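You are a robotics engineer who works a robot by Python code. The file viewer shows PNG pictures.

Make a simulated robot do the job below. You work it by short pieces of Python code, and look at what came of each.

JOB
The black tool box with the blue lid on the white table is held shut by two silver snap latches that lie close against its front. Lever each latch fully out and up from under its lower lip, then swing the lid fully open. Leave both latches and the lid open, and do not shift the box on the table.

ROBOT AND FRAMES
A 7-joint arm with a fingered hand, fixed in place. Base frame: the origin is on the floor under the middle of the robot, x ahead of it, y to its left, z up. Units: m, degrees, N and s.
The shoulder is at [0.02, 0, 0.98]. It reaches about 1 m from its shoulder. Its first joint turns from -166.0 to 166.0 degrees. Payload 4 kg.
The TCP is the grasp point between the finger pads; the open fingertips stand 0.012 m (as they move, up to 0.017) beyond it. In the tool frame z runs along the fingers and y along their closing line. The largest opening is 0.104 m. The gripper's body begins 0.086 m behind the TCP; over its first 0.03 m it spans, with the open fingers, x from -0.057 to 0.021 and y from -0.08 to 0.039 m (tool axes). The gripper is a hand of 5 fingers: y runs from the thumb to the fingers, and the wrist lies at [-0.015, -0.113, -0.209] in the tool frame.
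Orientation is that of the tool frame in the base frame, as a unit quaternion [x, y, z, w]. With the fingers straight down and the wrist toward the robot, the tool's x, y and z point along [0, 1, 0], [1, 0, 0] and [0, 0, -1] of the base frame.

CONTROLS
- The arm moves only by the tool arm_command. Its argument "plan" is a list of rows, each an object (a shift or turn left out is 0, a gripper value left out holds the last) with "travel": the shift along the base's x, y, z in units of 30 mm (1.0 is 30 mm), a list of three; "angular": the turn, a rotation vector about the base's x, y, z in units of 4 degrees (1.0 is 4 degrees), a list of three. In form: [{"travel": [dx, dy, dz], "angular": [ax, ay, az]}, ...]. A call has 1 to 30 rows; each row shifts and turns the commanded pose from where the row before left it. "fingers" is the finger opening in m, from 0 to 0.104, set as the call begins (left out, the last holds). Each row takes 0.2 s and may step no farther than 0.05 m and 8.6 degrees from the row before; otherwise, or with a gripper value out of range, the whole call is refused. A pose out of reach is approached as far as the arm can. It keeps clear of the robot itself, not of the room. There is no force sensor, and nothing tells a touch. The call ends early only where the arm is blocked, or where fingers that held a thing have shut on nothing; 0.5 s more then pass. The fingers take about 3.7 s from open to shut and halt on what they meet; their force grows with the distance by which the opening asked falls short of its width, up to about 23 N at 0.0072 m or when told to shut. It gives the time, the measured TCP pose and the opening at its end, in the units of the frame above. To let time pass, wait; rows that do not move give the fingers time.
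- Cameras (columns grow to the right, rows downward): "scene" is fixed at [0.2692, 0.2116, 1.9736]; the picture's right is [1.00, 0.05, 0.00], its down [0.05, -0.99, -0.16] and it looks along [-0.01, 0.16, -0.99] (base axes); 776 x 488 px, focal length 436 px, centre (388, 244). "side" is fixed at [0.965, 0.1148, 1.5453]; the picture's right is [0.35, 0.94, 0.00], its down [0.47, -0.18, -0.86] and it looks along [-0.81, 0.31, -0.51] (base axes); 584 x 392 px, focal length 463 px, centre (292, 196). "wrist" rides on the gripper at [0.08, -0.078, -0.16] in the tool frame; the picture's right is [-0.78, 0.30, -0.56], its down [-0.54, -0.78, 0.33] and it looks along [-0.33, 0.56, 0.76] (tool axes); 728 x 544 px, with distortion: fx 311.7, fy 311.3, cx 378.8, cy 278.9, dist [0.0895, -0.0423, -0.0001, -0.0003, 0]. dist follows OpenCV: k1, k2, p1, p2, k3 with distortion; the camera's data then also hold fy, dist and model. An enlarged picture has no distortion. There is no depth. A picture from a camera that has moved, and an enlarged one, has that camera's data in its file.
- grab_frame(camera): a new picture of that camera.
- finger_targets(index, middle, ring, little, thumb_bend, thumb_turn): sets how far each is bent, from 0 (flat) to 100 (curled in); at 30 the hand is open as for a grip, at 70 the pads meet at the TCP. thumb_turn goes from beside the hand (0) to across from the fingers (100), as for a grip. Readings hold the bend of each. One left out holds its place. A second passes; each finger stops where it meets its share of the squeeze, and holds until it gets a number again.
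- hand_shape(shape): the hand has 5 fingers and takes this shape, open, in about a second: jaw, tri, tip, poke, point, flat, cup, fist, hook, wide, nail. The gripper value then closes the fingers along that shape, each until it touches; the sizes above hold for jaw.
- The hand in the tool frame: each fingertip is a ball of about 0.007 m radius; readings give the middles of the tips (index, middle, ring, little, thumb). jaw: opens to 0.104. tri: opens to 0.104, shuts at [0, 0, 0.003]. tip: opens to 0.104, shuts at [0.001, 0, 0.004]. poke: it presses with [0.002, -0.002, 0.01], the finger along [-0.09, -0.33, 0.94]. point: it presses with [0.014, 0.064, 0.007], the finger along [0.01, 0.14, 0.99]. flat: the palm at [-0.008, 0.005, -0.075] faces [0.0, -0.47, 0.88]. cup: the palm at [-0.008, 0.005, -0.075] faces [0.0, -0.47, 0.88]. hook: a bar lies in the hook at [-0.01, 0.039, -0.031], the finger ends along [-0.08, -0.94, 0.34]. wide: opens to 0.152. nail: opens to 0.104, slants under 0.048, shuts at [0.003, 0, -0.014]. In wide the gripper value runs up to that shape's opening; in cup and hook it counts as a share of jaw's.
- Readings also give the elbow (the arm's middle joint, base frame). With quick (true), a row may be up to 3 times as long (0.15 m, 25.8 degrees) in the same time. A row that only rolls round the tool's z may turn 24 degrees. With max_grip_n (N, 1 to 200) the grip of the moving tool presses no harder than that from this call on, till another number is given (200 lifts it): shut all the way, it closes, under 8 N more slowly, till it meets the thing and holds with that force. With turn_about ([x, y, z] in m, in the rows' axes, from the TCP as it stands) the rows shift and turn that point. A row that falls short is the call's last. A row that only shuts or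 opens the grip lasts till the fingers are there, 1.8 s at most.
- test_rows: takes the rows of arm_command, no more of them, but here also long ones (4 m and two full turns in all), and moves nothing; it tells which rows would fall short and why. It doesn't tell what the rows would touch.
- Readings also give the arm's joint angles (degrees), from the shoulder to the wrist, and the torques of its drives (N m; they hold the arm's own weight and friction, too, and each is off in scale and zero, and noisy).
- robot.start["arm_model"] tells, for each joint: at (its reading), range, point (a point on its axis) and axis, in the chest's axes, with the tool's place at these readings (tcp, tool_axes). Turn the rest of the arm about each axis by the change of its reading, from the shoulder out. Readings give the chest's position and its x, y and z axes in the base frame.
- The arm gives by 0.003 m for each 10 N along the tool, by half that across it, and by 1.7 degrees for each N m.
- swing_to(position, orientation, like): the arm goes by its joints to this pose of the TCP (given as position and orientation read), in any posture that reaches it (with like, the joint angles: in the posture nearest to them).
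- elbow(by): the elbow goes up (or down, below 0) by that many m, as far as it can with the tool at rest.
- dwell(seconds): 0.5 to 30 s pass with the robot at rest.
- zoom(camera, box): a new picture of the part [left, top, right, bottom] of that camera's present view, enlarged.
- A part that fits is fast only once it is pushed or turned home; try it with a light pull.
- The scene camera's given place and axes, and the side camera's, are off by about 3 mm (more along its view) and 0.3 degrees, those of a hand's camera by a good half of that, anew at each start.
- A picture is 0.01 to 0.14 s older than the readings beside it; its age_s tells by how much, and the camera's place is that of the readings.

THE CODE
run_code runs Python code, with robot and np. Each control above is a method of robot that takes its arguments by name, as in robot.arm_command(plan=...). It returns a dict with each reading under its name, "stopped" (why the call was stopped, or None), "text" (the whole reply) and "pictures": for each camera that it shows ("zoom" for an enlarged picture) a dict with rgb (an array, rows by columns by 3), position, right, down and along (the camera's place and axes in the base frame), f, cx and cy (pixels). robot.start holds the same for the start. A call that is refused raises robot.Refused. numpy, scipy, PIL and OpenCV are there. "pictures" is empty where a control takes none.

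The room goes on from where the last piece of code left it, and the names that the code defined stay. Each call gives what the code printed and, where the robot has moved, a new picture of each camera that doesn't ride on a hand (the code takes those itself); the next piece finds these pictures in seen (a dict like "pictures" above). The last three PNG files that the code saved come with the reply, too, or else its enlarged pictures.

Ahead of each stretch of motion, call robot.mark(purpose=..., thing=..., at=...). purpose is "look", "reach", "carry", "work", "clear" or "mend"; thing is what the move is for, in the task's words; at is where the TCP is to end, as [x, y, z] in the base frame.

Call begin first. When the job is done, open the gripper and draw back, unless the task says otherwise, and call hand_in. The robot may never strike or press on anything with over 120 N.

Request:
begin()

```text
The code runs in /workdir/runs/start0.
t: 0.0
position: [0.3522, 0.0343, 1.2829]
orientation: [0.707, 0.707, 0.0, 0.0]
grip_width: 0.1039
shape: jaw
bend: [30.0, 30.0, 30.0, 30.0, 30.0, 97.0]
fingertips: [[0.0061, 0.0573, 0.0036], [-0.0108, 0.0583, 0.0032], [-0.028, 0.0593, 0.0002], [-0.0435, 0.0569, -0.0188], [0.0, -0.0588, 0.0017]]
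joint angles: [49.3, -25.2, 28.1, 85.6, 23.6, 80.9, -16.0]
joint torques: [0.06, 0.66, -2.77, -6.24, 0.14, -1.01, 0.07]
elbow: [-0.0863, 0.1229, 1.3269]
chest position: [0.0001, 0.0001, 0.98]
chest axes: [[1.0, 0.0004, 0.0], [-0.0004, 1.0, 0.0], [0.0, 0.0, 1.0]]
at 0 s; pictures: scene, side
```

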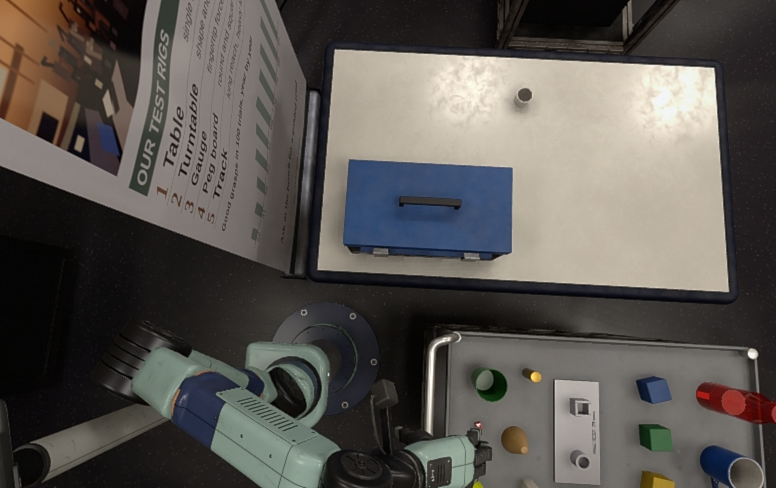

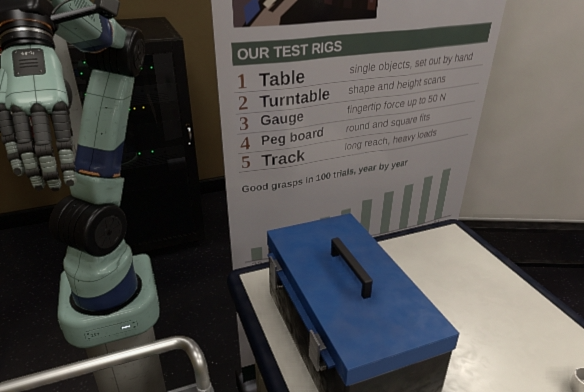

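```python
print(robot.start.keys())
print(robot.start['arm_model'])
for k,p in robot.start['pictures'].items():
    print(k,{a:b for a,b in p.items() if a!='rgb'})
from PIL import Image
def save(p,name): Image.fromarray(p['rgb'].astype(np.uint8)).save(name)
z1=robot.zoom(camera='scene',box=[330,140,530,290]); 
print(z1['text'])
z2=robot.zoom(camera='side',box=[240,230,380,392]);
w=robot.grab_frame(camera='wrist')
save(z1['pictures']['zoom'],'a.png');save(z2['pictures']['zoom'],'b.png');save(w['pictures']['wrist'],'c.png')
for z in (z1,z2,w):
    for k,p in z['pictures'].items(): print(k,p['rgb'].shape,{a:b for a,b in p.items() if a!='rgb'})
```

```text
dict_keys(['stopped', 'text', 't', 'position', 'orientation', 'grip_width', 'shape', 'bend', 'fingertips', 'joint angles', 'joint torques', 'elbow', 'chest position', 'chest axes', 'pictures', 'arm_model'])
{'at': [49.28, -25.2, 28.07, 85.57, 23.61, 80.87, -16.05], 'range': [[-164.0, 164.0], [-84.0, 118.0], [-147.0, 147.0], [2.0, 152.0], [-164.0, 164.0], [-115.0, 115.0], [-172.0, 172.0]], 'point': [[0.02, 0.0, -0.19], [0.02, 0.0, 0.0], [-0.0117, 0.0368, 0.1032], [-0.0855, 0.1226, 0.3438], [0.0182, 0.0895, 0.3979], [0.2388, 0.0191, 0.5127], [0.2809, 0.0191, 0.4568]], 'axis': [[0.0, 0.0, -1.0], [0.7579, 0.6524, 0.0], [-0.2777, 0.3227, 0.9048], [0.391, 0.8983, -0.2003], [0.8534, -0.2724, 0.4444], [0.2203, 0.9612, 0.1661], [0.6017, 0.0001, -0.7987]], 'slides': [False, False, False, False, False, False, False], 'tcp': [0.3522, 0.0341, 0.3035], 'tool_axes': [[-0.0005, 1.0, -0.0002], [1.0, 0.0005, -0.0001], [-0.0001, -0.0002, -1.0]]}
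scene {'position': array([0.2692, 0.2116, 1.9736]), 'right': array([0.9985, 0.0543, 0.    ]), 'down': array([ 0.0537, -0.9862, -0.1564]), 'along': array([-0.0085,  0.1561, -0.9877]), 'f': 435.7, 'cx': 388.0, 'cy': 244.0, 'age_s': 0.026}
wrist {'position': array([0.274 , 0.1136, 1.443 ]), 'right': array([ 0.2959, -0.7754,  0.5579]), 'down': array([-0.7766, -0.5354, -0.3322]), 'along': array([ 0.5563, -0.335 , -0.7605]), 'f': 311.7, 'cx': 378.8, 'cy': 278.9, 'fy': 311.3, 'dist': array([ 0.0895, -0.0423, -0.0001, -0.0003,  0.    ]), 'model': 'radial', 'age_s': 0.051}
side {'position': array([0.965 , 0.1148, 1.5453]), 'right': array([0.3545, 0.935 , 0.    ]), 'down': array([ 0.4748, -0.18  , -0.8615]), 'along': array([-0.8055,  0.3054, -0.5078]), 'f': 462.6, 'cx': 292.0, 'cy': 196.0, 'age_s': 0.024}
3.25 times; it has an f, cx and cy of its own
zoom (488, 776, 3) {'position': array([0.2692, 0.2116, 1.9736]), 'right': array([0.9985, 0.0543, 0.    ]), 'down': array([ 0.0537, -0.9862, -0.1564]), 'along': array([-0.0085,  0.1561, -0.9877]), 'f': 1417.6, 'cx': 251.4, 'cy': 338.3, 'age_s': 0.026}
zoom (392, 584, 3) {'position': array([0.965 , 0.1148, 1.5453]), 'right': array([0.3545, 0.935 , 0.    ]), 'down': array([ 0.4748, -0.18  , -0.8615]), 'along': array([-0.8055,  0.3054, -0.5078]), 'f': 1119.3, 'cx': 248.4, 'cy': -82.3, 'age_s': 0.024}
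wrist (544, 728, 3) {'position': array([0.274 , 0.1136, 1.443 ]), 'right': array([ 0.2959, -0.7754,  0.5579]), 'down': array([-0.7766, -0.5354, -0.3322]), 'along': array([ 0.5563, -0.335 , -0.7605]), 'f': 311.7, 'cx': 378.8, 'cy': 278.9, 'fy': 311.3, 'dist': array([ 0.0895, -0.0423, -0.0001, -0.0003,  0.    ]), 'model': 'radial', 'age_s': 0.051}
at 0 s; pictures: a.png, b.png, c.png
```

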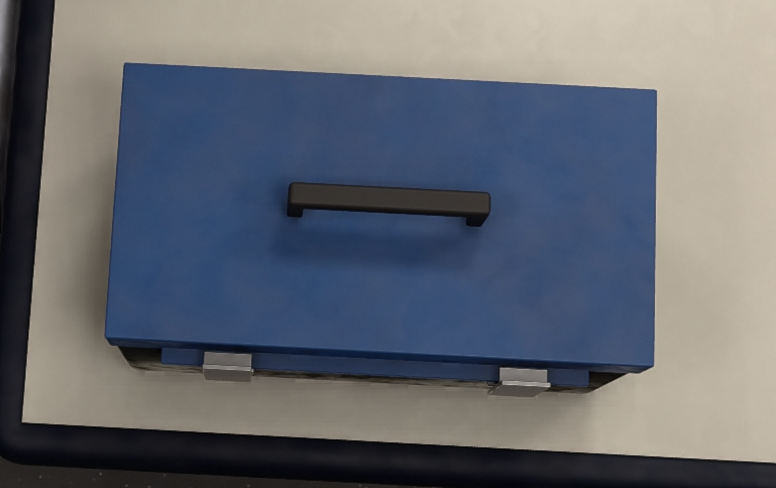

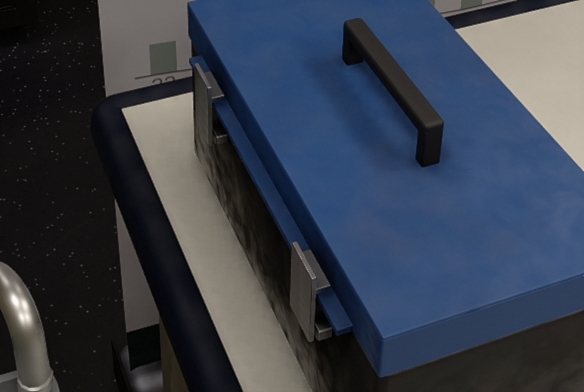

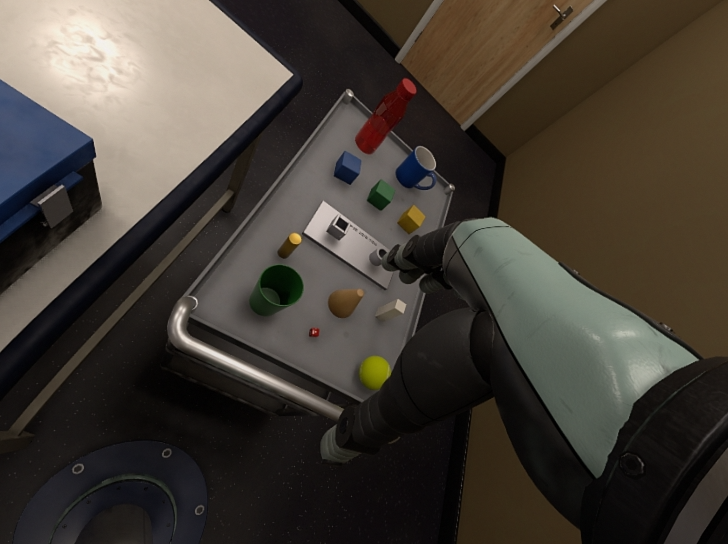

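```python
Z={}
def zoom(cam,box,name):
    r=robot.zoom(camera=cam,box=box); p=r['pictures']['zoom']; Z[name]=p; save(p,name+'.png'); print(name,r['text'],p['f'],p['cx'],p['cy']); return p
Z['a']=z1['pictures']['zoom'];Z['b']=z2['pictures']['zoom'];Z['w0']=w['pictures']['wrist']
zoom('side',[280,320,370,380],'s1');zoom('side',[235,245,325,305],'s2');zoom('wrist',[0,150,130,247],'w1')
```

```text
s1 6.49 times; it has an f, cx and cy of its own 3001.6 77.9 -803.3
s2 6.49 times; it has an f, cx and cy of its own 3001.6 369.9 -316.6
w1 5.77 times; it has an f, cx and cy of its own 1798.7 2103.4 717.5
at 0 s; pictures: s1.png, s2.png, w1.png
```

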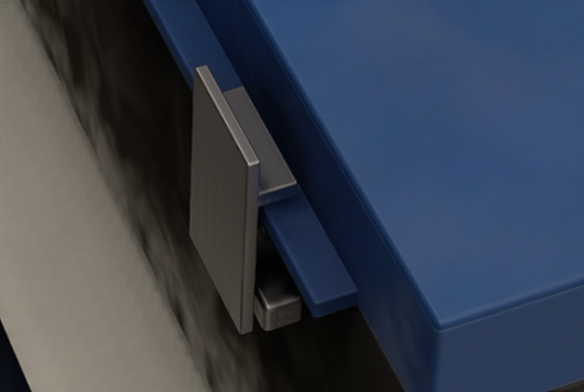

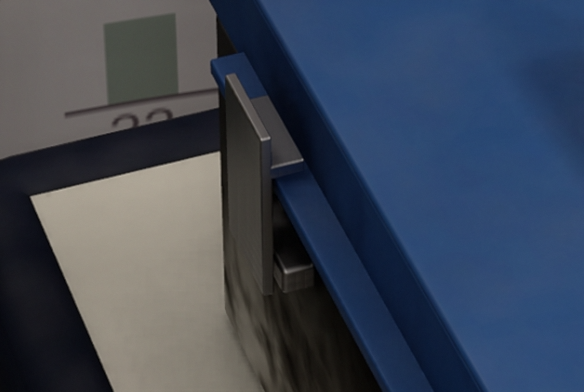

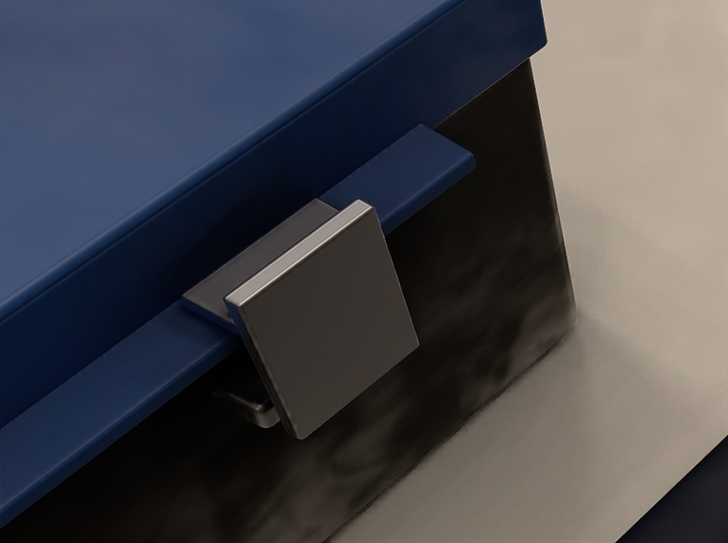

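```python
zoom('scene',[440,228,520,278],'t1');zoom('scene',[335,225,415,275],'t2')
def ray(p,u,v):
    d=p['along']+p['right']*(u-p['cx'])/p['f']+p['down']*(v-p['cy'])/p.get('fy',p['f'])
    return np.array(p['position']),d/np.linalg.norm(d)
def tri(*obs):
    A=np.zeros((3,3));b=np.zeros(3);R=[]
    for n,u,v in obs:
        o,d=ray(Z[n],u,v);M=np.eye(3)-np.outer(d,d);A+=M;b+=M@o;R.append((o,M))
    x=np.linalg.solve(A,b)
    return x.round(4),[round(float(np.linalg.norm(M@(x-o))),4) for o,M in R]
def proj(p,x):
    d=np.array(x)-p['position'];z=d@p['along']
    return np.array([p['cx']+p['f']*(d@p['right'])/z,p['cy']+p.get('fy',p['f'])*(d@p['down'])/z])
def onz(n,u,v,z,ax=2):
    o,d=ray(Z[n],u,v);return (o+d*(z-o[ax])/d[ax]).round(4)
print(Z['w1'].keys())
print('plate top right outer',tri(('s1',247,165),('w1',373,207)))
print('plate top right inner',tri(('s1',259,162),('w1',360,200)))
print('plate top left outer',tri(('s1',196,68),('w1',238,305)))
print('plate bot right outer',tri(('s1',241,334),('w1',420,345)))
print('plate bot left outer',tri(('s1',190,236),('w1',301,439)))
print('ledge right outer top',tri(('s1',314,305),('w1',474,155)))
print('ledge right inner top',tri(('s1',357,291),('w1',421,123)))
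print('lid corner', tri(('s1',440,328),('a',654,366)))
zoom('side',[255,200,475,392],'s3')
```

```text
t1 9.70 times; it has an f, cx and cy of its own 4226.7 -504.4 156.7
t2 9.70 times; it has an f, cx and cy of its own 4226.7 514.1 185.8
dict_keys(['position', 'right', 'down', 'along', 'f', 'cx', 'cy', 'age_s', 'rgb'])
plate top right outer (array([0.4788, 0.3466, 0.9419]), [0.0013, 0.0013])
plate top right inner (array([0.4789, 0.3497, 0.9416]), [0.0011, 0.0011])
plate top left outer (array([0.4437, 0.3472, 0.9415]), [0.0013, 0.0013])
plate bot right outer (array([0.4791, 0.3464, 0.8772]), [0.0009, 0.0009])
plate bot left outer (array([0.4437, 0.3467, 0.8766]), [0.0012, 0.0012])
ledge right outer top (array([0.5112, 0.3513, 0.9237]), [0.0012, 0.0012])
ledge right inner top (array([0.5113, 0.3633, 0.9238]), [0.0013, 0.0013])
lid corner (array([0.552 , 0.3655, 0.956 ]), [0.0026, 0.0026])
s3 2.04 times; it has an f, cx and cy of its own 944.4 143.0 -8.2
at 0 s; pictures: t1.png, t2.png, s3.png
```

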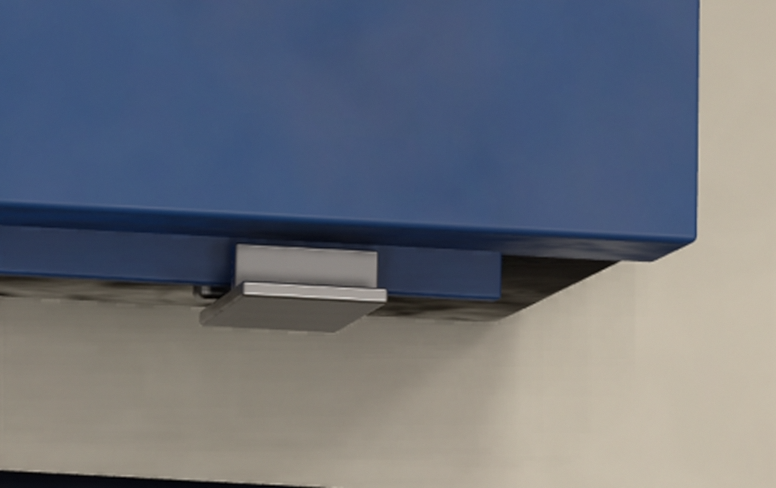

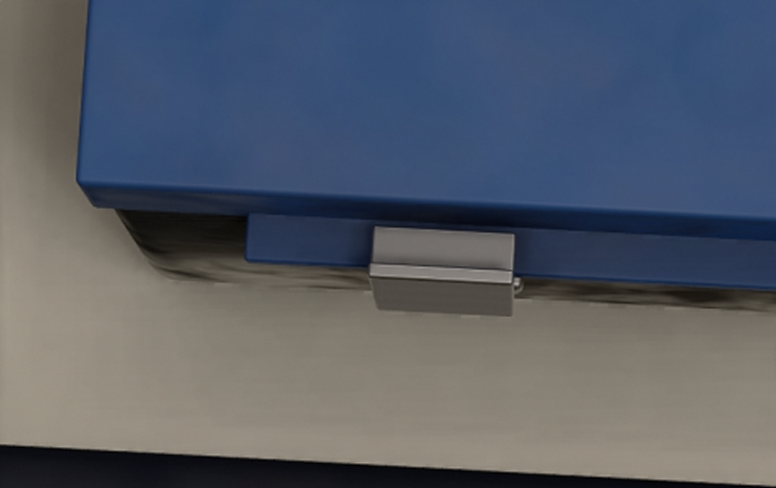

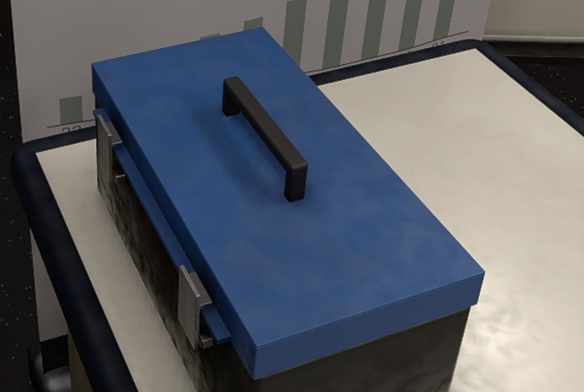

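```python
print('R plate top right outer',tri(('s1',247,165),('w1',373,207),('t1',386,301)))
print('R plate top left outer',tri(('s1',196,68),('w1',238,305),('t1',244,294)))
print('R plate bot right',tri(('s1',241,334),('w1',420,345),('t1',336,332)))
print('hook right inner top',tri(('s1',296,183),('w1',319,199),('t1',377,251)))
print('hook left inner top',tri(('s1',243,87),('w1',183,295),('t1',237,245)))
print('L plate top right outer',tri(('s2',262,142),('t2',513,282)))
print('L plate top left outer',tri(('s2',226,76),('t2',370,276)))
print('L plate bot right outer',tri(('s2',264,294),('t2',513,316)))
print('lid FL',tri(('s3',92,63),('t2',77,180)))
print('lid FR',tri(('s3',256,348),('t1',696,239)))
print('lid BL',tri(('s3',264,28),('a',124,63)))
print('lid BR',tri(('s3',485,271),('a',657,90)))
print('lid FR bottom',tri(('s3',253,379),('t1',655,261),('w1',547,42)))
print('lid BR bottom',onz('s3',478,303,0.552,0))
print('handle R top',tri(('s3',307,165),('a',490,193)),tri(('s3',290,168),('a',489,214)))
print('handle L top',tri(('s3',239,76),('a',290,183)),tri(('s3',223,80),('a',289,204)))
print('handle R foot',tri(('s3',289,202),('a',481,226)))
print('body FR bottom',tri(('w1',575,325),('t1',497,320)))
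print('body FL bottom',tri(('s2',226,312),('t2',165,278)))
print('table corner',tri(('s2',31,196),('a',22,422)))
print('keeper (x=.4755)',[onz('s1',u,v,0.4755,0) for u,v in [(268,310),(301,301),(268,331),(300,321),(255,288)]])
print('keeper (x=.479)',[onz('s1',u,v,0.479,0) for u,v in [(268,310),(301,301),(268,331),(300,321),(255,288)]])
print('keeper left',tri(('w1',262,412),('t1',200,292)), [onz('w1',u,v,0.353,1) for u,v in [(262,412),(266,428)]])
zoom('side',[300,345,340,372],'s4');zoom('wrist',[20,195,80,240],'w2');zoom('side',[255,272,295,299],'s5')
```

```text
R plate top right outer (array([0.4796, 0.3481, 0.9417]), [0.0028, 0.0005, 0.0028])
R plate top left outer (array([0.4445, 0.3484, 0.9416]), [0.0026, 0.0008, 0.0026])
R plate bot right (array([0.4799, 0.3479, 0.8771]), [0.0024, 0.0007, 0.003])
hook right inner top (array([0.4797, 0.3621, 0.9293]), [0.0026, 0.0005, 0.0029])
hook left inner top (array([0.4446, 0.3622, 0.9293]), [0.0024, 0.0007, 0.0026])
L plate top right outer (array([0.2608, 0.3482, 0.9413]), [0.0026, 0.0026])
L plate top left outer (array([0.2256, 0.3478, 0.9419]), [0.0025, 0.0025])
L plate bot right outer (array([0.2608, 0.3477, 0.8784]), [0.0026, 0.0026])
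lid FL (array([0.1535, 0.3656, 0.956 ]), [0.0025, 0.0025])
lid FR (array([0.5519, 0.3652, 0.9558]), [0.003, 0.003])
lid BL (array([0.1529, 0.5748, 0.9534]), [0.002, 0.002])
lid BR (array([0.5513, 0.5734, 0.9574]), [0.0027, 0.0027])
lid FR bottom (array([0.5515, 0.365 , 0.9195]), [0.0026, 0.0028, 0.0004])
lid BR bottom [0.552  0.5708 0.9205]
handle R top (array([0.4232, 0.4766, 0.9961]), [0.0029, 0.0029]) (array([0.4226, 0.4606, 0.9973]), [0.0033, 0.0033])
handle L top (array([0.2817, 0.4777, 0.996 ]), [0.0015, 0.0015]) (array([0.2815, 0.4614, 0.9954]), [0.0026, 0.0026])
handle R foot (array([0.4234, 0.462 , 0.9578]), [0.0028, 0.0028])
body FR bottom (array([0.549 , 0.37  , 0.7679]), [0.0007, 0.0007])
body FL bottom (array([0.1605, 0.3656, 0.7793]), [0.0028, 0.0028])
table corner (array([0.0684, 0.3159, 0.777 ]), [0.0027, 0.0027])
keeper (x=.4755) [array([0.4755, 0.355 , 0.8781]), array([0.4755, 0.3648, 0.8774]), array([0.4755, 0.3553, 0.8695]), array([0.4755, 0.3648, 0.8694]), array([0.4755, 0.3509, 0.8886])]
keeper (x=.479) [array([0.479 , 0.3533, 0.8828]), array([0.479 , 0.363 , 0.8822]), array([0.479 , 0.3536, 0.8743]), array([0.479 , 0.363 , 0.8742]), array([0.479 , 0.3492, 0.8933])]
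keeper left (array([0.4464, 0.3598, 0.872 ]), [0.0001, 0.0001]) [array([0.4418, 0.353 , 0.8877]), array([0.441 , 0.353 , 0.8803])]
s4 14.52 times; it has an f, cx and cy of its own 6715.9 -114.5 -2163.3
w2 12.59 times; it has an f, cx and cy of its own 3923.8 4317.8 1010.3
s5 14.52 times; it has an f, cx and cy of its own 6715.9 538.8 -1103.4
at 0 s; pictures: s4.png, w2.png, s5.png
```

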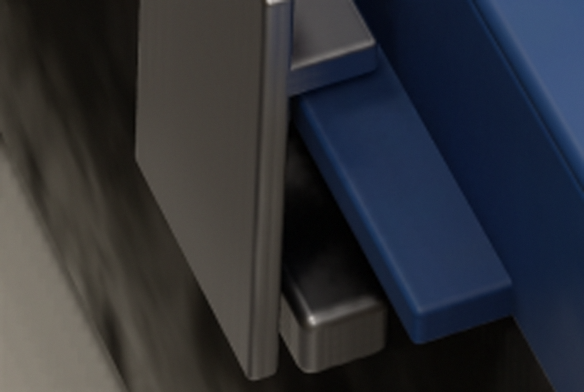

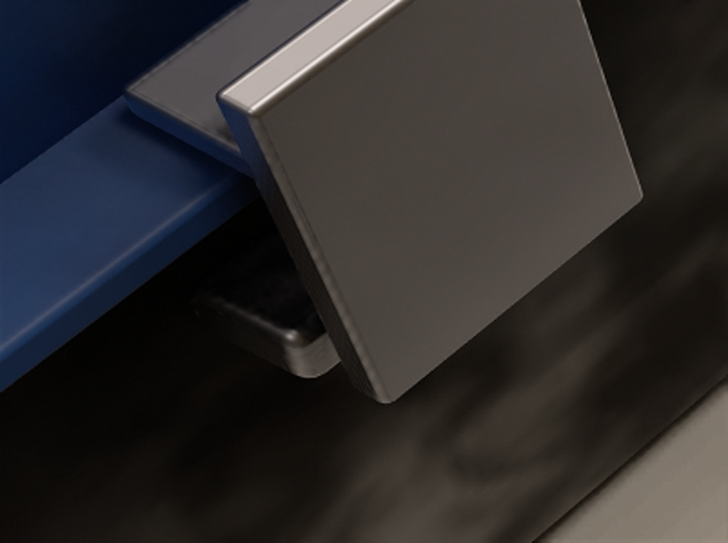

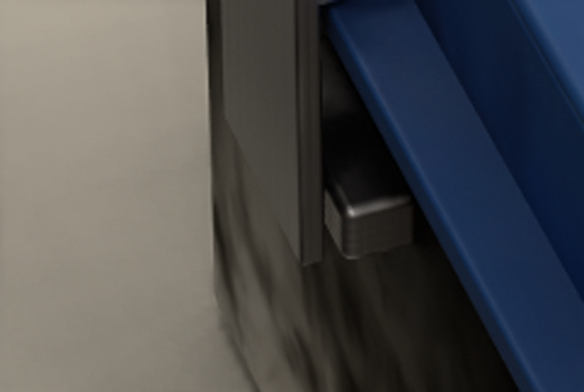

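```python
zoom('side',[0,40,130,200],'h1');zoom('scene',[340,310,560,488],'h2');zoom('side',[0,230,240,392],'h3')
import cv2
def und(p,u,v):
    K=np.array([[p['f'],0,p['cx']],[0,p['fy'],p['cy']],[0,0,1]])
    q=cv2.undistortPoints(np.array([[[u,v]]],float),K,np.array(p['dist']),P=K)[0,0];return q
_ray=ray
def ray(p,u,v):
    if 'dist' in p: u,v=und(p,u,v)
    return _ray(p,u,v)
Z['scene']=robot.start['pictures']['scene'];Z['side']=robot.start['pictures']['side']
print('handle bend',tri(('scene',433,347),('w0',178,338),('side',185,343)))
print('handle post',tri(('scene',455,337),('w0',190,302)))
print('far post',tri(('scene',752,354),('w0',349,94)))
print('green cup',tri(('scene',491,385),('w0',281,285)))
print('yellow cyl',tri(('scene',535,377),('w0',295,239)))
print('table corner far',tri(('scene',729,292),('w0',293,74)))
print('banner edge', onz('scene',150,215,0.0,0), onz('side',222,150,0.0,0))
```

```text
h1 2.45 times; it has an f, cx and cy of its own 1133.3 715.4 382.2
h2 2.74 times; it has an f, cx and cy of its own 1194.6 218.0 -180.9
h3 2.42 times; it has an f, cx and cy of its own 1119.3 706.6 -82.3
handle bend (array([0.3775, 0.1383, 0.9216]), [0.0019, 0.0027, 0.002])
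handle post (array([0.4413, 0.1593, 0.8639]), [0.003, 0.003])
far post (array([1.1656, 0.1587, 0.8773]), [0.0022, 0.0022])
green cup (array([0.513 , 0.0602, 0.9415]), [0.0021, 0.0021])
yellow cyl (array([0.6204, 0.0801, 0.9205]), [0.0027, 0.0027])
table corner far (array([1.1929, 0.3164, 0.783 ]), [0.002, 0.002])
banner edge [0.     0.3043 1.5017] [0.     0.3084 1.0959]
at 0 s; pictures: h1.png, h2.png, h3.png
```

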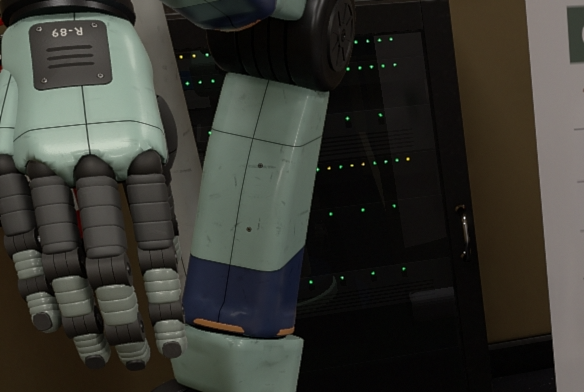

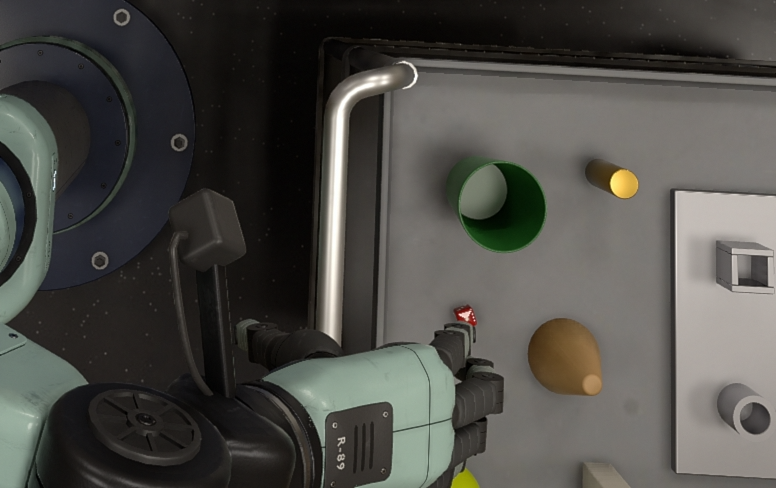

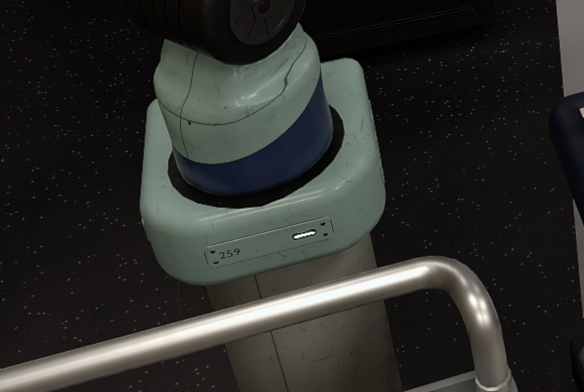

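```python
from scipy.spatial.transform import Rotation as Ro, Slerp
from scipy.optimize import least_squares
AM=robot.start['arm_model'];CH=np.array([0,0,0.98])
def fk(q):
    R=np.eye(3);t=np.zeros(3);pts=[]
    for i in range(7):
        a=np.array(AM['axis'][i]);a=a/np.linalg.norm(a);p=np.array(AM['point'][i])
        pts.append(R@p+t+CH)
        Ri=Ro.from_rotvec(a*np.radians(q[i]-AM['at'][i])).as_matrix()
        t=R@(p-Ri@p)+t;R=R@Ri
    return R@np.array(AM['tcp'])+t+CH, R@np.array(AM['tool_axes']).T, pts
RG=np.array(AM['range'])
def ik(p,R,q0,w=1e-4):
    q0=np.array(q0,float)
    def f(q):
        P,Q,_=fk(q)
        return np.r_[P-p,0.3*Ro.from_matrix(Q@R.T).as_rotvec(),w*np.radians(q-q0)*10]
    s=least_squares(f,np.clip(q0,RG[:,0]+.1,RG[:,1]-.1),bounds=(RG[:,0],RG[:,1]))
    return s.x,np.linalg.norm(s.fun[:6])
def Rup(b):
    b=np.radians(b);return np.array([[1,0,0],[0,-np.sin(b),-np.cos(b)],[0,np.cos(b),-np.sin(b)]]).T
def rows_from(poses,p0,R0):
    rows=[]
    for p,R in poses:
        rows.append({'travel':[float(v) for v in (np.array(p)-p0)/0.03],'angular':[float(v) for v in np.degrees(Ro.from_matrix(R@R0.T).as_rotvec())/4]})
        p0,R0=np.array(p),R
    return rows
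def ease(n,a=0.25):
    t=(np.arange(n)+.5)/n;v=np.minimum(1,np.minimum(t,1-t)/a);return np.cumsum(v)/v.sum()
def line(p0,R0,p1,R1,n,a=0.25):
    sl=Slerp([0,1],Ro.from_matrix([R0,R1]))
    return [(p0+(np.array(p1)-p0)*s,sl(min(s,1)).as_matrix()) for s in ease(n,a)]
P=np.array(robot.start['position']);Rc=Ro.from_quat(robot.start['orientation']).as_matrix()
q=np.array(robot.start['joint angles'])
ps=line(P,Rc,[0.465,0.31,0.93],Rup(15),20)
for p,R in ps:
    q,e=ik(p,R,q);pts=fk(q)[2];print(q.round(0),round(e,4),pts[3].round(2),pts[5].round(2))
print(robot.test_rows(plan=rows_from(ps,P,Rc))['text'])
ps2=ps+line(*ps[-1],[0.245,0.37,0.9],Rup(15),8)
print(robot.test_rows(plan=rows_from(ps2,P,Rc))['text'])
print(ik(np.array([0.245,0.37,0.9]),Rup(15),q))
```

```text
[ 50. -25.  29.  86.  24.  81. -15.] 0.0 [-0.09  0.12  1.32] [0.24 0.02 1.49]
[ 50. -25.  30.  86.  23.  81. -13.] 0.0 [-0.08  0.12  1.32] [0.25 0.02 1.49]
[ 51. -25.  33.  87.  23.  81.  -9.] 0.0 [-0.08  0.12  1.33] [0.26 0.03 1.48]
[ 53. -24.  36.  88.  23.  81.  -3.] 0.0 [-0.07  0.12  1.33] [0.27 0.04 1.46]
[ 55. -23.  41.  89.  23.  81.   4.] 0.0 [-0.07  0.12  1.33] [0.29 0.05 1.45]
[ 58. -22.  47.  91.  23.  81.  13.] 0.0 [-0.06  0.12  1.33] [0.31 0.06 1.43]
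[ 60. -20.  53.  92.  23.  80.  21.] 0.0 [-0.04  0.11  1.34] [0.33 0.07 1.4 ]
[ 64. -18.  59.  93.  23.  79.  29.] 0.0 [-0.03  0.1   1.34] [0.35 0.08 1.38]
[ 68. -15.  67.  95.  23.  77.  37.] 0.0 [-0.02  0.09  1.35] [0.36 0.08 1.35]
[ 76. -13.  78.  96.  25.  76.  44.] 0.0 [-0.    0.08  1.35] [0.38 0.09 1.33]
[ 88. -16.  89.  97.  31.  75.  47.] 0.0 [0.02 0.1  1.35] [0.39 0.1  1.3 ]
[ 96. -19.  95.  99.  38.  76.  49.] 0.0 [0.03 0.13 1.34] [0.41 0.1  1.27]
[102. -23. 101. 100.  46.  76.  51.] 0.0 [0.05 0.15 1.33] [0.42 0.11 1.24]
[106. -27. 105. 101.  52.  76.  53.] 0.0 [0.07 0.16 1.32] [0.43 0.11 1.21]
[110. -30. 109. 102.  59.  76.  56.] 0.0 [0.09 0.18 1.31] [0.44 0.12 1.18]
[113. -33. 113. 103.  66.  75.  58.] 0.0 [0.1  0.19 1.3 ] [0.44 0.12 1.15]
[115. -35. 116. 104.  70.  75.  60.] 0.0 [0.11 0.2  1.29] [0.45 0.13 1.12]
[116. -37. 118. 104.  74.  75.  61.] 0.0 [0.12 0.2  1.28] [0.45 0.13 1.11]
[117. -38. 119. 104.  76.  74.  62.] 0.0 [0.12 0.21 1.28] [0.45 0.14 1.1 ]
[117. -38. 119. 104.  77.  74.  62.] 0.0 [0.13 0.21 1.28] [0.45 0.14 1.09]
every row is in reach
fingertips at the last pose, as now bent (base frame): [[0.471, 0.298, 0.874], [0.454, 0.298, 0.872], [0.437, 0.295, 0.873], [0.422, 0.277, 0.88], [0.465, 0.327, 0.987]]
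every row is in reach
fingertips at the last pose, as now bent (base frame): [[0.251, 0.358, 0.844], [0.234, 0.358, 0.842], [0.217, 0.355, 0.843], [0.202, 0.337, 0.85], [0.245, 0.387, 0.957]]
(array([ 87.90500364, -11.02702303, 128.04626867, 133.4974888 ,
        76.12757313,  36.70841463,  69.3978788 ]), np.float64(1.0440219406316554e-05))
at 0 s; pictures: scene, side
```

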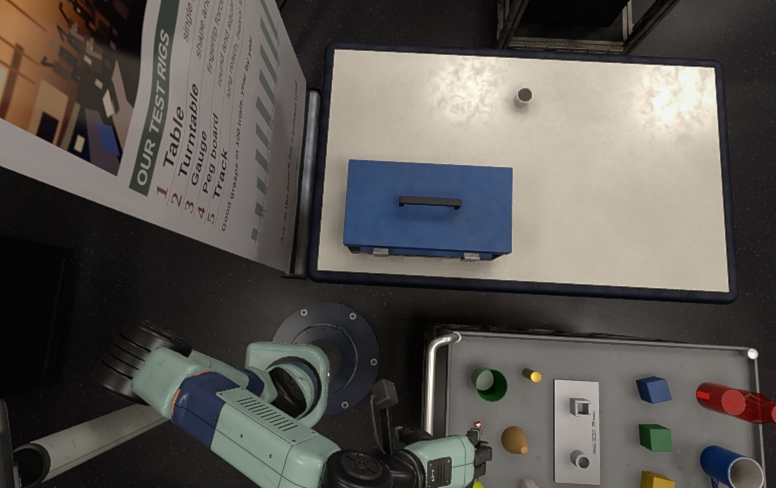

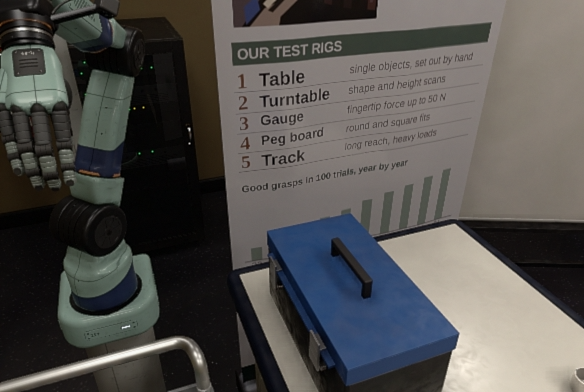

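```python
def st(r):
    global last
    last=r
    R=Ro.from_quat(r['orientation']).as_matrix();p=np.array(r['position'])
    print('t',r['t'],'stopped',r['stopped'],'pos',p,'err mm',((p-P)*1000).round(1),'rot err',np.degrees(Ro.from_matrix(R@Rc.T).as_rotvec()).round(2))
    print(' bend',r['bend'],'w',r['grip_width'],'\n q',r['joint angles'],'\n tau',r['joint torques'],'elbow',r['elbow'])
    print(' tips tool',np.array(r['fingertips']).tolist())
    print(' tips base',(p+np.array(r['fingertips'])@R.T).round(4).tolist())
def go(poses,**k):
    global P,Rc
    r=robot.arm_command(plan=rows_from(poses,P,Rc),**k)
    P,Rc=np.array(poses[-1][0]),poses[-1][1];st(r);return r
def wrist(name):
    p=robot.grab_frame(camera='wrist')['pictures']['wrist'];Z[name]=p;save(p,name+'.png');return p
tgt=np.array([0.465,0.325,0.90])
robot.mark(purpose='reach',thing='right snap latch',at=tgt.tolist())
r=robot.hand_shape(shape='hook');st(r)
r=go(line(P,Rc,tgt,Rup(15),20))
wrist('w3');zoom('side',[240,290,390,392],'s6')
```

```text
t 1.6 stopped None pos [0.3522 0.0342 1.2828] err mm [ 0.  -0.1 -0.1] rot err [0. 0. 0.]
 bend [59.0, 51.0, 53.0, 62.0, 75.0, 13.0] w 0.0402 
 q [49.3, -25.2, 28.1, 85.6, 23.6, 80.9, -16.0] 
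 tau [-0.03, 0.58, -2.82, -6.32, 0.17, -1.07, 0.07] elbow [-0.0863, 0.1229, 1.3269]
 tips tool [[0.0086, 0.0344, -0.0156], [-0.0106, 0.0377, -0.0106], [-0.0297, 0.035, -0.0124], [-0.0467, 0.0241, -0.0286], [0.048, 0.0501, -0.0425]]
 tips base [[0.3866, 0.0428, 1.2984], [0.3899, 0.0236, 1.2934], [0.3872, 0.0045, 1.2952], [0.3763, -0.0125, 1.3114], [0.4023, 0.0822, 1.3253]]
t 6.2 stopped None pos [0.4656 0.3245 0.9011] err mm [ 0.6 -0.5  1.1] rot err [ 0.14 -0.09 -0.07]
 bend [59.0, 53.0, 58.0, 67.0, 77.0, 13.0] w 0.0402 
 q [119.4, -39.2, 125.3, 104.8, 78.4, 70.1, 60.6] 
 tau [0.43, 12.01, -5.42, -4.08, 0.53, 0.61, 0.06] elbow [0.1376, 0.2078, 1.2752]
 tips tool [[0.0083, 0.034, -0.0173], [-0.0103, 0.0368, -0.0106], [-0.0284, 0.0304, -0.0149], [-0.0452, 0.0205, -0.0305], [0.0488, 0.0481, -0.0416]]
 tips base [[0.4739, 0.299, 0.8727], [0.4553, 0.3048, 0.8682], [0.4372, 0.3023, 0.8755], [0.4204, 0.2898, 0.889], [0.5144, 0.2719, 0.8654]]
s6 3.84 times; it has an f, cx and cy of its own 1777.7 203.6 -361.3
at 6 s; pictures: scene, side, w3.png, s6.png
```

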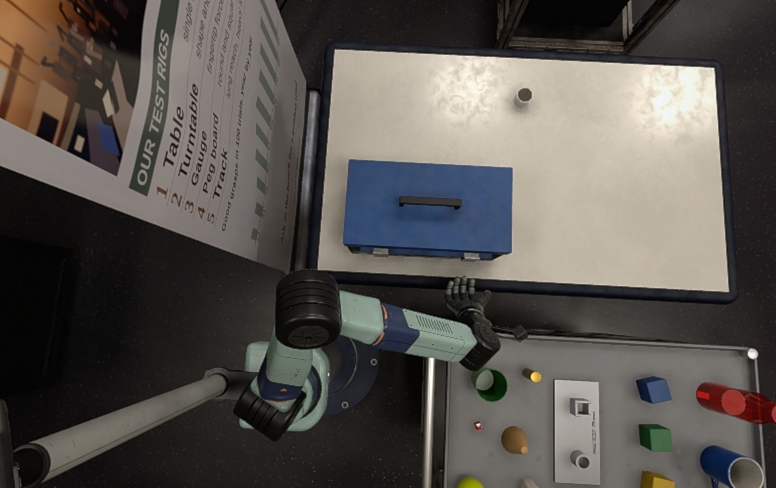

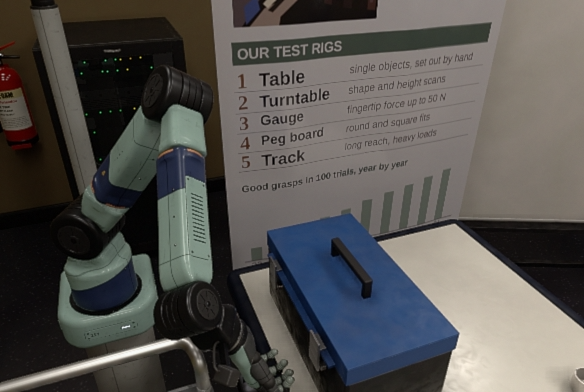

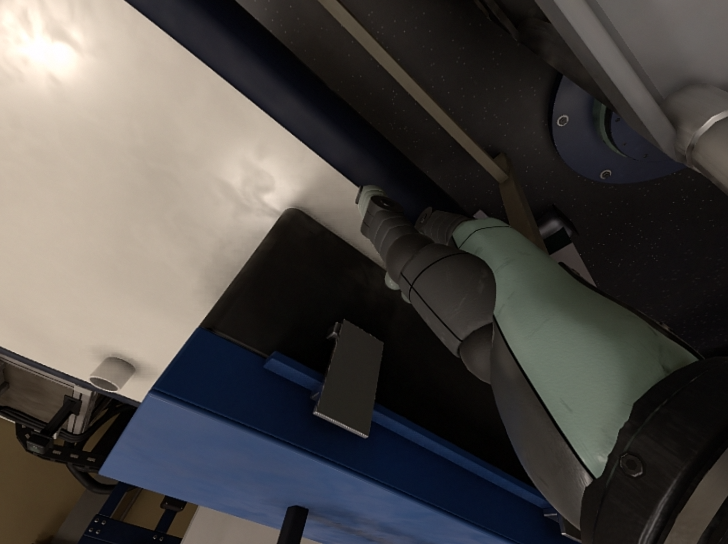

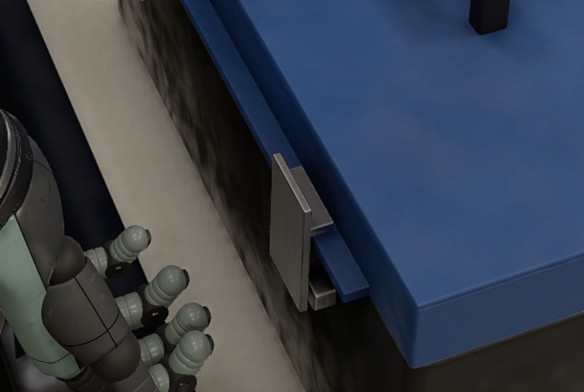

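```python
zoom('wrist',[260,305,450,447],'w4');zoom('side',[245,342,320,392],'s7');zoom('scene',[425,245,525,310],'t3')
def tipsb(r=None):
    r=r or last
    return np.array(r['position'])+np.array(r['fingertips'])@Ro.from_quat(r['orientation']).as_matrix().T
def overlay(name,pts,rad=0.007):
    p=Z[name];im=np.ascontiguousarray(p['rgb'].astype(np.uint8))
    im=(255*(im/255.)**0.7).astype(np.uint8)
    for x in pts:
        u=proj(p,x);d=(np.array(x)-p['position'])@p['along']
        cv2.circle(im,(int(round(u[0])),int(round(u[1]))),max(2,int(rad*p['f']/d)),(255,0,0),1)
    Image.fromarray(im).save(name+'.png')
for n in ['w4','s7','t3']: overlay(n,tipsb())
```

```text
w4 3.87 times; it has an f, cx and cy of its own 1206.1 453.9 -97.2
s7 7.79 times; it has an f, cx and cy of its own 3601.9 366.0 -1134.2
t3 7.51 times; it has an f, cx and cy of its own 3271.4 -265.2 -7.5
at 6 s; pictures: w4.png, s7.png, t3.png
```

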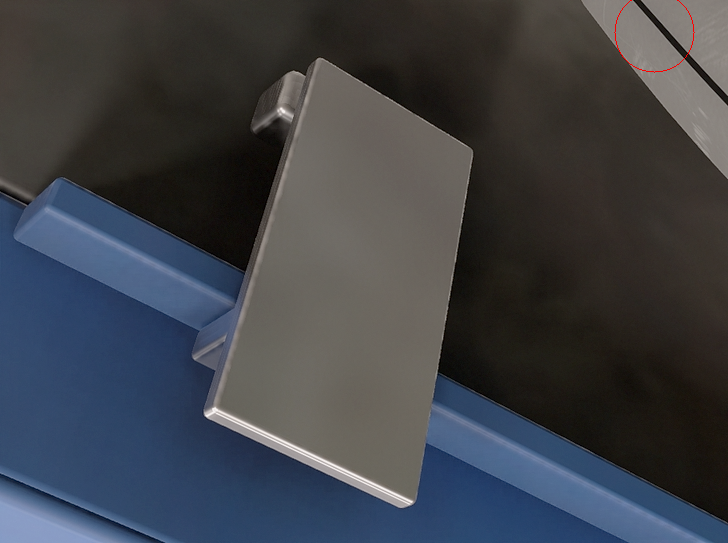

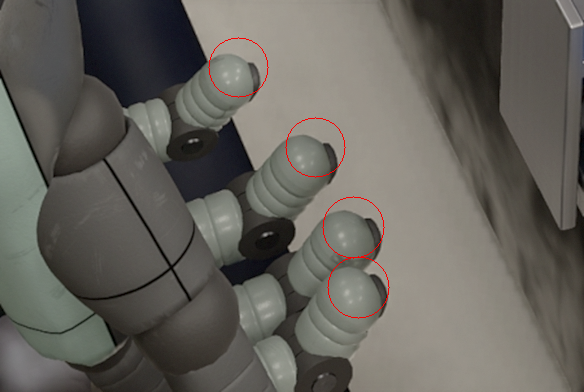

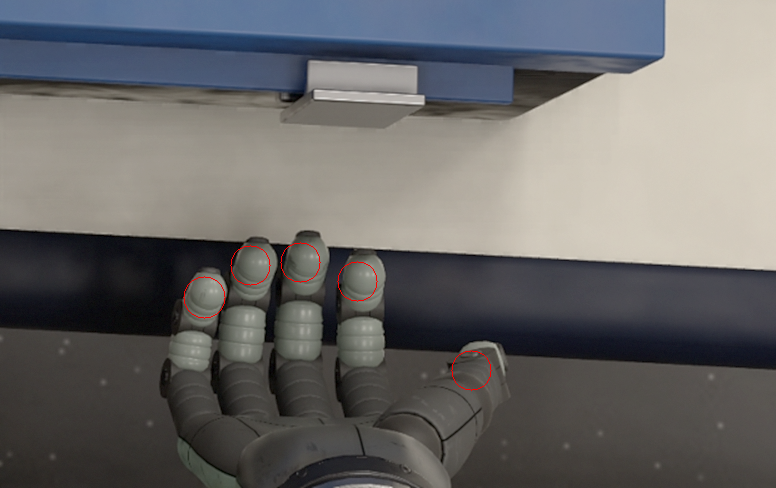

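```python
S=Z['side'];C=Z['scene']
dS=0.001*S['right']-0.002*S['down'];dC=-0.0015*C['right']+0.0023*C['down']
S0=np.array(S['position']).copy();C0=np.array(C['position']).copy()
def fix(p):
    if np.allclose(p['position'],S0,atol=1e-5): p['position']=S0+dS
    elif np.allclose(p['position'],C0,atol=1e-5): p['position']=C0+dC
for p in Z.values(): fix(p)
_zoom=zoom
def zoom(c,b,n):
    p=_zoom(c,b,n);fix(p);return p
print('R plate top right outer',tri(('s1',247,165),('w1',373,207),('t1',386,301),('w4',212,407)),tri(('w1',373,207),('w4',212,407)))
print('R plate top left outer',tri(('s1',196,68),('w1',238,305),('t1',244,294),('w4',415,502)),tri(('w1',238,305),('w4',415,502)))
print('R plate bot right',tri(('s1',241,334),('w1',420,345),('t1',336,332),('w4',318,58)),tri(('w1',420,345),('w4',318,58)))
print('R plate bot left',tri(('s1',190,236),('w1',301,439),('t1',201,326),('w4',473,150)),tri(('w1',301,439),('w4',473,150)))
print('keeper top right outer',tri(('s1',268,310),('w4',282,112)))
print('keeper top right inner',tri(('s1',301,301),('w4',251,129)))
print('keeper bot right outer',tri(('s1',268,331),('w4',293,70)))
print('hook top right inner',tri(('s1',296,183),('w1',319,199),('t1',377,251),('w4',193,358)))
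print('ledge right outer top',tri(('s1',314,305),('w1',474,155),('w4',48,206)))
print('ledge right outer bot',tri(('s1',314,318),('w1',474,169),('w4',61,178)))
print('ledge right inner top',tri(('s1',357,291),('w1',421,123),('w4',14,236)))
print('body FR bottom',tri(('w1',575,325),('t1',497,320),('w3',291,207)))
print('body FR top',tri(('w1',529,60),('w3',208,327)))
print('lid FR',tri(('s3',256,348),('t1',696,239),('w3',150,392)))
print('lid FL',tri(('s3',92,63),('t2',77,180)))
print('lid BL',tri(('s3',264,28),('a',124,63)))
print('lid BR',tri(('s3',485,271),('a',657,90)))
print('L plate top right outer',tri(('s2',262,142),('t2',513,282)))
print('L plate top left outer',tri(('s2',226,76),('t2',370,276)))
print('L plate bot right outer',tri(('s2',264,294),('t2',513,316)))
print('index DIP',onz('s7',323,383,0.481,0),'ring DIP',onz('s7',266,238,0.444,0),'ring tip',onz('s7',308,160,0.437,0))
```

```text
R plate top right outer (array([0.4781, 0.347 , 0.9447]), [0.0013, 0.0003, 0.0011, 0.0015]) (array([0.4773, 0.3462, 0.9459]), [0.0001, 0.0001])
R plate top left outer (array([0.443 , 0.3469, 0.9449]), [0.0015, 0.0004, 0.0012, 0.0021]) (array([0.4418, 0.3461, 0.9461]), [0.0005, 0.0005])
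R plate bot right (array([0.4783, 0.3468, 0.8802]), [0.0012, 0.0007, 0.0013, 0.0018]) (array([0.4773, 0.3453, 0.8823]), [0.0, 0.0])
R plate bot left (array([0.443 , 0.3466, 0.8802]), [0.0016, 0.0004, 0.0013, 0.0022]) (array([0.4419, 0.3455, 0.8821]), [0.0003, 0.0003])
keeper top right outer (array([0.4786, 0.3541, 0.8882]), [0.002, 0.002])
keeper top right inner (array([0.4793, 0.3634, 0.888 ]), [0.0017, 0.0017])
keeper bot right outer (array([0.4784, 0.3547, 0.8785]), [0.0015, 0.0015])
hook top right inner (array([0.478 , 0.3608, 0.9326]), [0.0015, 0.0006, 0.0013, 0.0019])
ledge right outer top (array([0.5099, 0.3514, 0.9263]), [0.0015, 0.0002, 0.0016])
ledge right outer bot (array([0.5095, 0.3518, 0.9209]), [0.0015, 0.0003, 0.0016])
ledge right inner top (array([0.51  , 0.3634, 0.9265]), [0.0015, 0.0002, 0.0015])
body FR bottom (array([0.5445, 0.3658, 0.7831]), [0.002, 0.001, 0.0025])
body FR top (array([0.5444, 0.3643, 0.9198]), [0.0006, 0.0006])
lid FR (array([0.55  , 0.3645, 0.9586]), [0.0018, 0.0009, 0.0017])
lid FL (array([0.1527, 0.3649, 0.9577]), [0.0005, 0.0005])
lid BL (array([0.1523, 0.5739, 0.955 ]), [0.0001, 0.0001])
lid BR (array([0.5504, 0.5725, 0.9589]), [0.0006, 0.0006])
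L plate top right outer (array([0.2599, 0.3475, 0.9429]), [0.0006, 0.0006])
L plate top left outer (array([0.2247, 0.3472, 0.9434]), [0.0005, 0.0005])
L plate bot right outer (array([0.2599, 0.3471, 0.8799]), [0.0007, 0.0007])
index DIP [0.481  0.2893 0.8567] ring DIP [0.444  0.2891 0.8613] ring tip [0.437  0.3019 0.8741]
at 6 s; pictures: none, as the robot has not moved
```

```python
p=zoom('wrist',[315,312,365,350],'w5')
def bright(name,g=0.5):
    im=Z[name]['rgb'].astype(float)/255;Image.fromarray((255*np.clip(im**g*1.2,0,1)).astype(np.uint8)).save(name+'.png')
zoom('wrist',[520,490,600,544],'w6')
bright('w2');bright('s4');bright('w5')
```

```text
w5 14.35 times; it has an f, cx and cy of its own 4471.5 917.9 -473.4
w6 9.51 times; it has an f, cx and cy of its own 2964.6 -1285.6 -1898.2
at 6 s; pictures: w2.png, s4.png, w5.png
```

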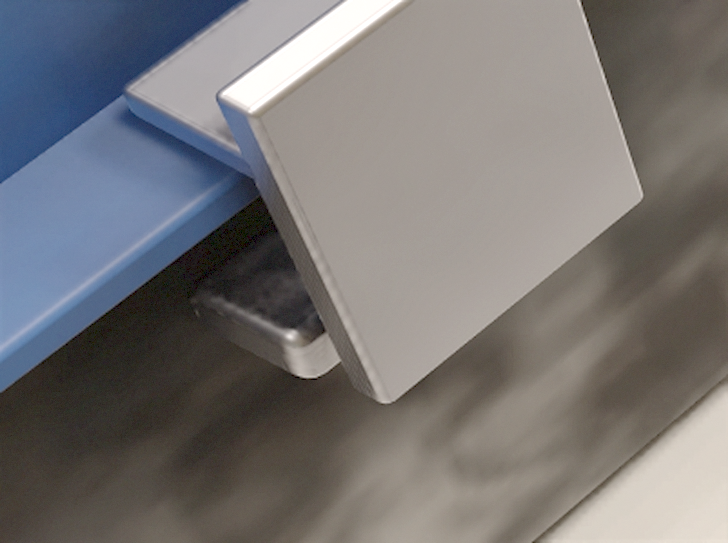

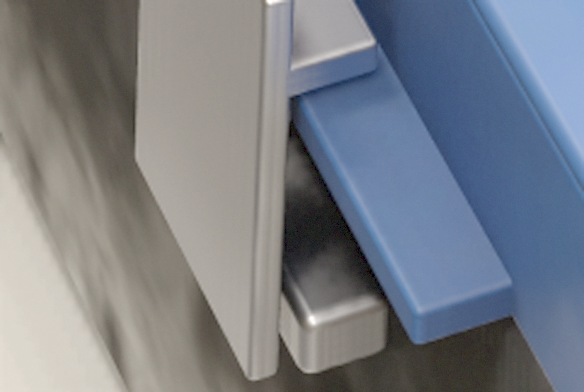

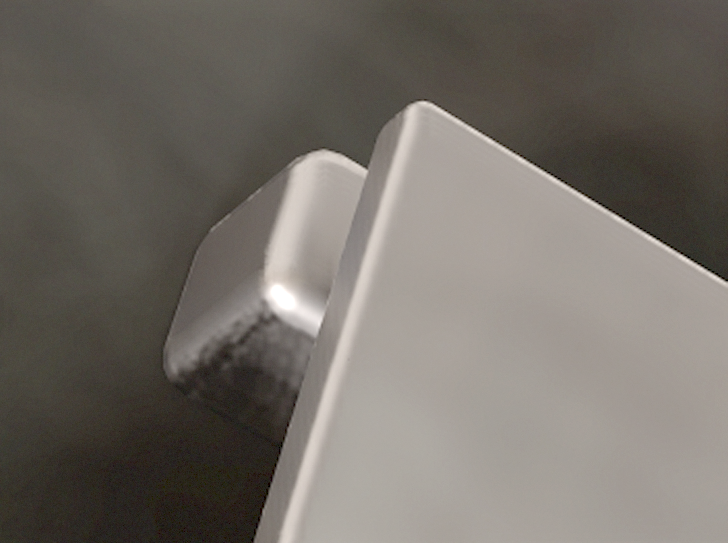

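```python
a=tri(('s4',251,382),('w5',418,97))[0];print(a)
for n,o in [('plate inner',(('s4',277,375),('w5',380,136))),('k top outer',(('s4',311,324),('w5',277,296))),('k bot outer',(('s4',306,377),('w5',316,143))),('k top inner',(('s4',388,303),('w5',160,374))),('k bot inner',(('s4',386,353),('w5',205,236)))]:
    x,e=tri(*o);print(n,((x-a)*1000).round(1),e)
print(tri(('s1',247,165),('w4',212,407))[0]-a, tri(('s1',296,183),('w4',193,358))[0]-a,tri(('s1',314,305),('w4',48,206))[0]-a)
```

```text
[0.4772 0.3474 0.8789]
plate inner [0.1 3.3 0.4] [0.0017, 0.0017]
k top outer [1.4 6.8 9.2] [0.0016, 0.0016]
k bot outer [1.9 6.3 0.4] [0.0015, 0.0015]
k top inner [ 2.  16.5  9.4] [0.0016, 0.0016]
k bot inner [ 2.  16.7  0.6] [0.0016, 0.0016]
[ 0.001  -0.0012  0.0661] [0.0005 0.0132 0.0537] [0.0325 0.0043 0.0471]
at 6 s; pictures: none, as the robot has not moved
```

```python
T=np.array(last['fingertips']);ct=(T[0]+T[1])/2
v=Rup(15)@(T[0]-T[1]);v/=np.linalg.norm(v)
ax=np.cross(v,[1,0,0]);RL=Ro.from_rotvec(ax/np.linalg.norm(ax)*np.arccos(v[0])).as_matrix()@Rup(15)
print(((T-ct)@RL.T*1000).round(1), RL@np.array([-.08,-.94,.34]),'wrist',RL@(np.array([-.015,-.113,-.209])-ct),'cam',RL@(np.array([.08,-.078,-.16])-ct))
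XR=0.4603-0.004
def tcp(c,R): return np.array(c)-R@ct
c0=P+Rc@ct;c1=np.array([XR,0.354,0.866])
sl=Slerp([0,1],Ro.from_matrix([Rc,RL]))
ps=[]
for s in ease(8,0.35):
    R=sl(min(1,s*1.3)).as_matrix();c=c0+(c1-c0)*s;c[0]=c0[0]+(c1[0]-c0[0])*min(1,s*1.3);c[2]-=0.004*np.sin(np.pi*s)
    ps.append((tcp(c,R),R))
t=robot.test_rows(plan=rows_from(ps,P,Rc))['text'];print(t)
if t.startswith('every'):
    robot.mark(purpose='reach',thing='right snap latch',at=ps[-1][0].tolist())
    go(ps)
    wrist('w7');zoom('side',[275,332,365,392],'s8');zoom('scene',[425,225,525,290],'t4');overlay('s8',tipsb());overlay('t4',tipsb())
```

```text
[[ 10.    0.    0. ]
 [-10.    0.   -0. ]
 [-24.5  -7.4  11. ]
 [-33.5 -23.7  27.6]
 [ 53.9 -14.5 -17. ]] [-0.05679307  0.55132076  0.83571524] wrist [ 0.07321774 -0.14117088  0.18701071] cam [ 0.14036278 -0.0787375   0.12185999]
every row is in reach
fingertips at the last pose, as now bent (base frame): [[0.466, 0.354, 0.867], [0.447, 0.355, 0.866], [0.431, 0.346, 0.877], [0.422, 0.33, 0.894], [0.511, 0.339, 0.85]]
t 8.0 stopped None pos [0.4577 0.377  0.8963] err mm [ 0.2  0.  -0. ] rot err [ 0.11 -0.04 -0.1 ]
 bend [59.0, 53.0, 58.0, 67.0, 77.0, 13.0] w 0.0402 
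 q [123.9, -52.0, 126.6, 85.8, 76.0, 93.1, 65.2] 
 tau [-0.53, 16.27, -6.75, -3.97, 0.48, 0.7, 0.14] elbow [0.1905, 0.2477, 1.2116]
 tips tool [[0.0083, 0.034, -0.0173], [-0.0103, 0.0368, -0.0106], [-0.0284, 0.0304, -0.0149], [-0.0452, 0.0205, -0.0305], [0.0488, 0.0481, -0.0416]]
 tips base [[0.4664, 0.3541, 0.8659], [0.4465, 0.3541, 0.8659], [0.4319, 0.3468, 0.8769], [0.4229, 0.3304, 0.8935], [0.5103, 0.3395, 0.8489]]
s8 6.49 times; it has an f, cx and cy of its own 3001.6 110.3 -879.8
t4 7.51 times; it has an f, cx and cy of its own 3271.4 -265.2 142.6
at 8 s; pictures: scene, side, w7.png, s8.png, t4.png
```

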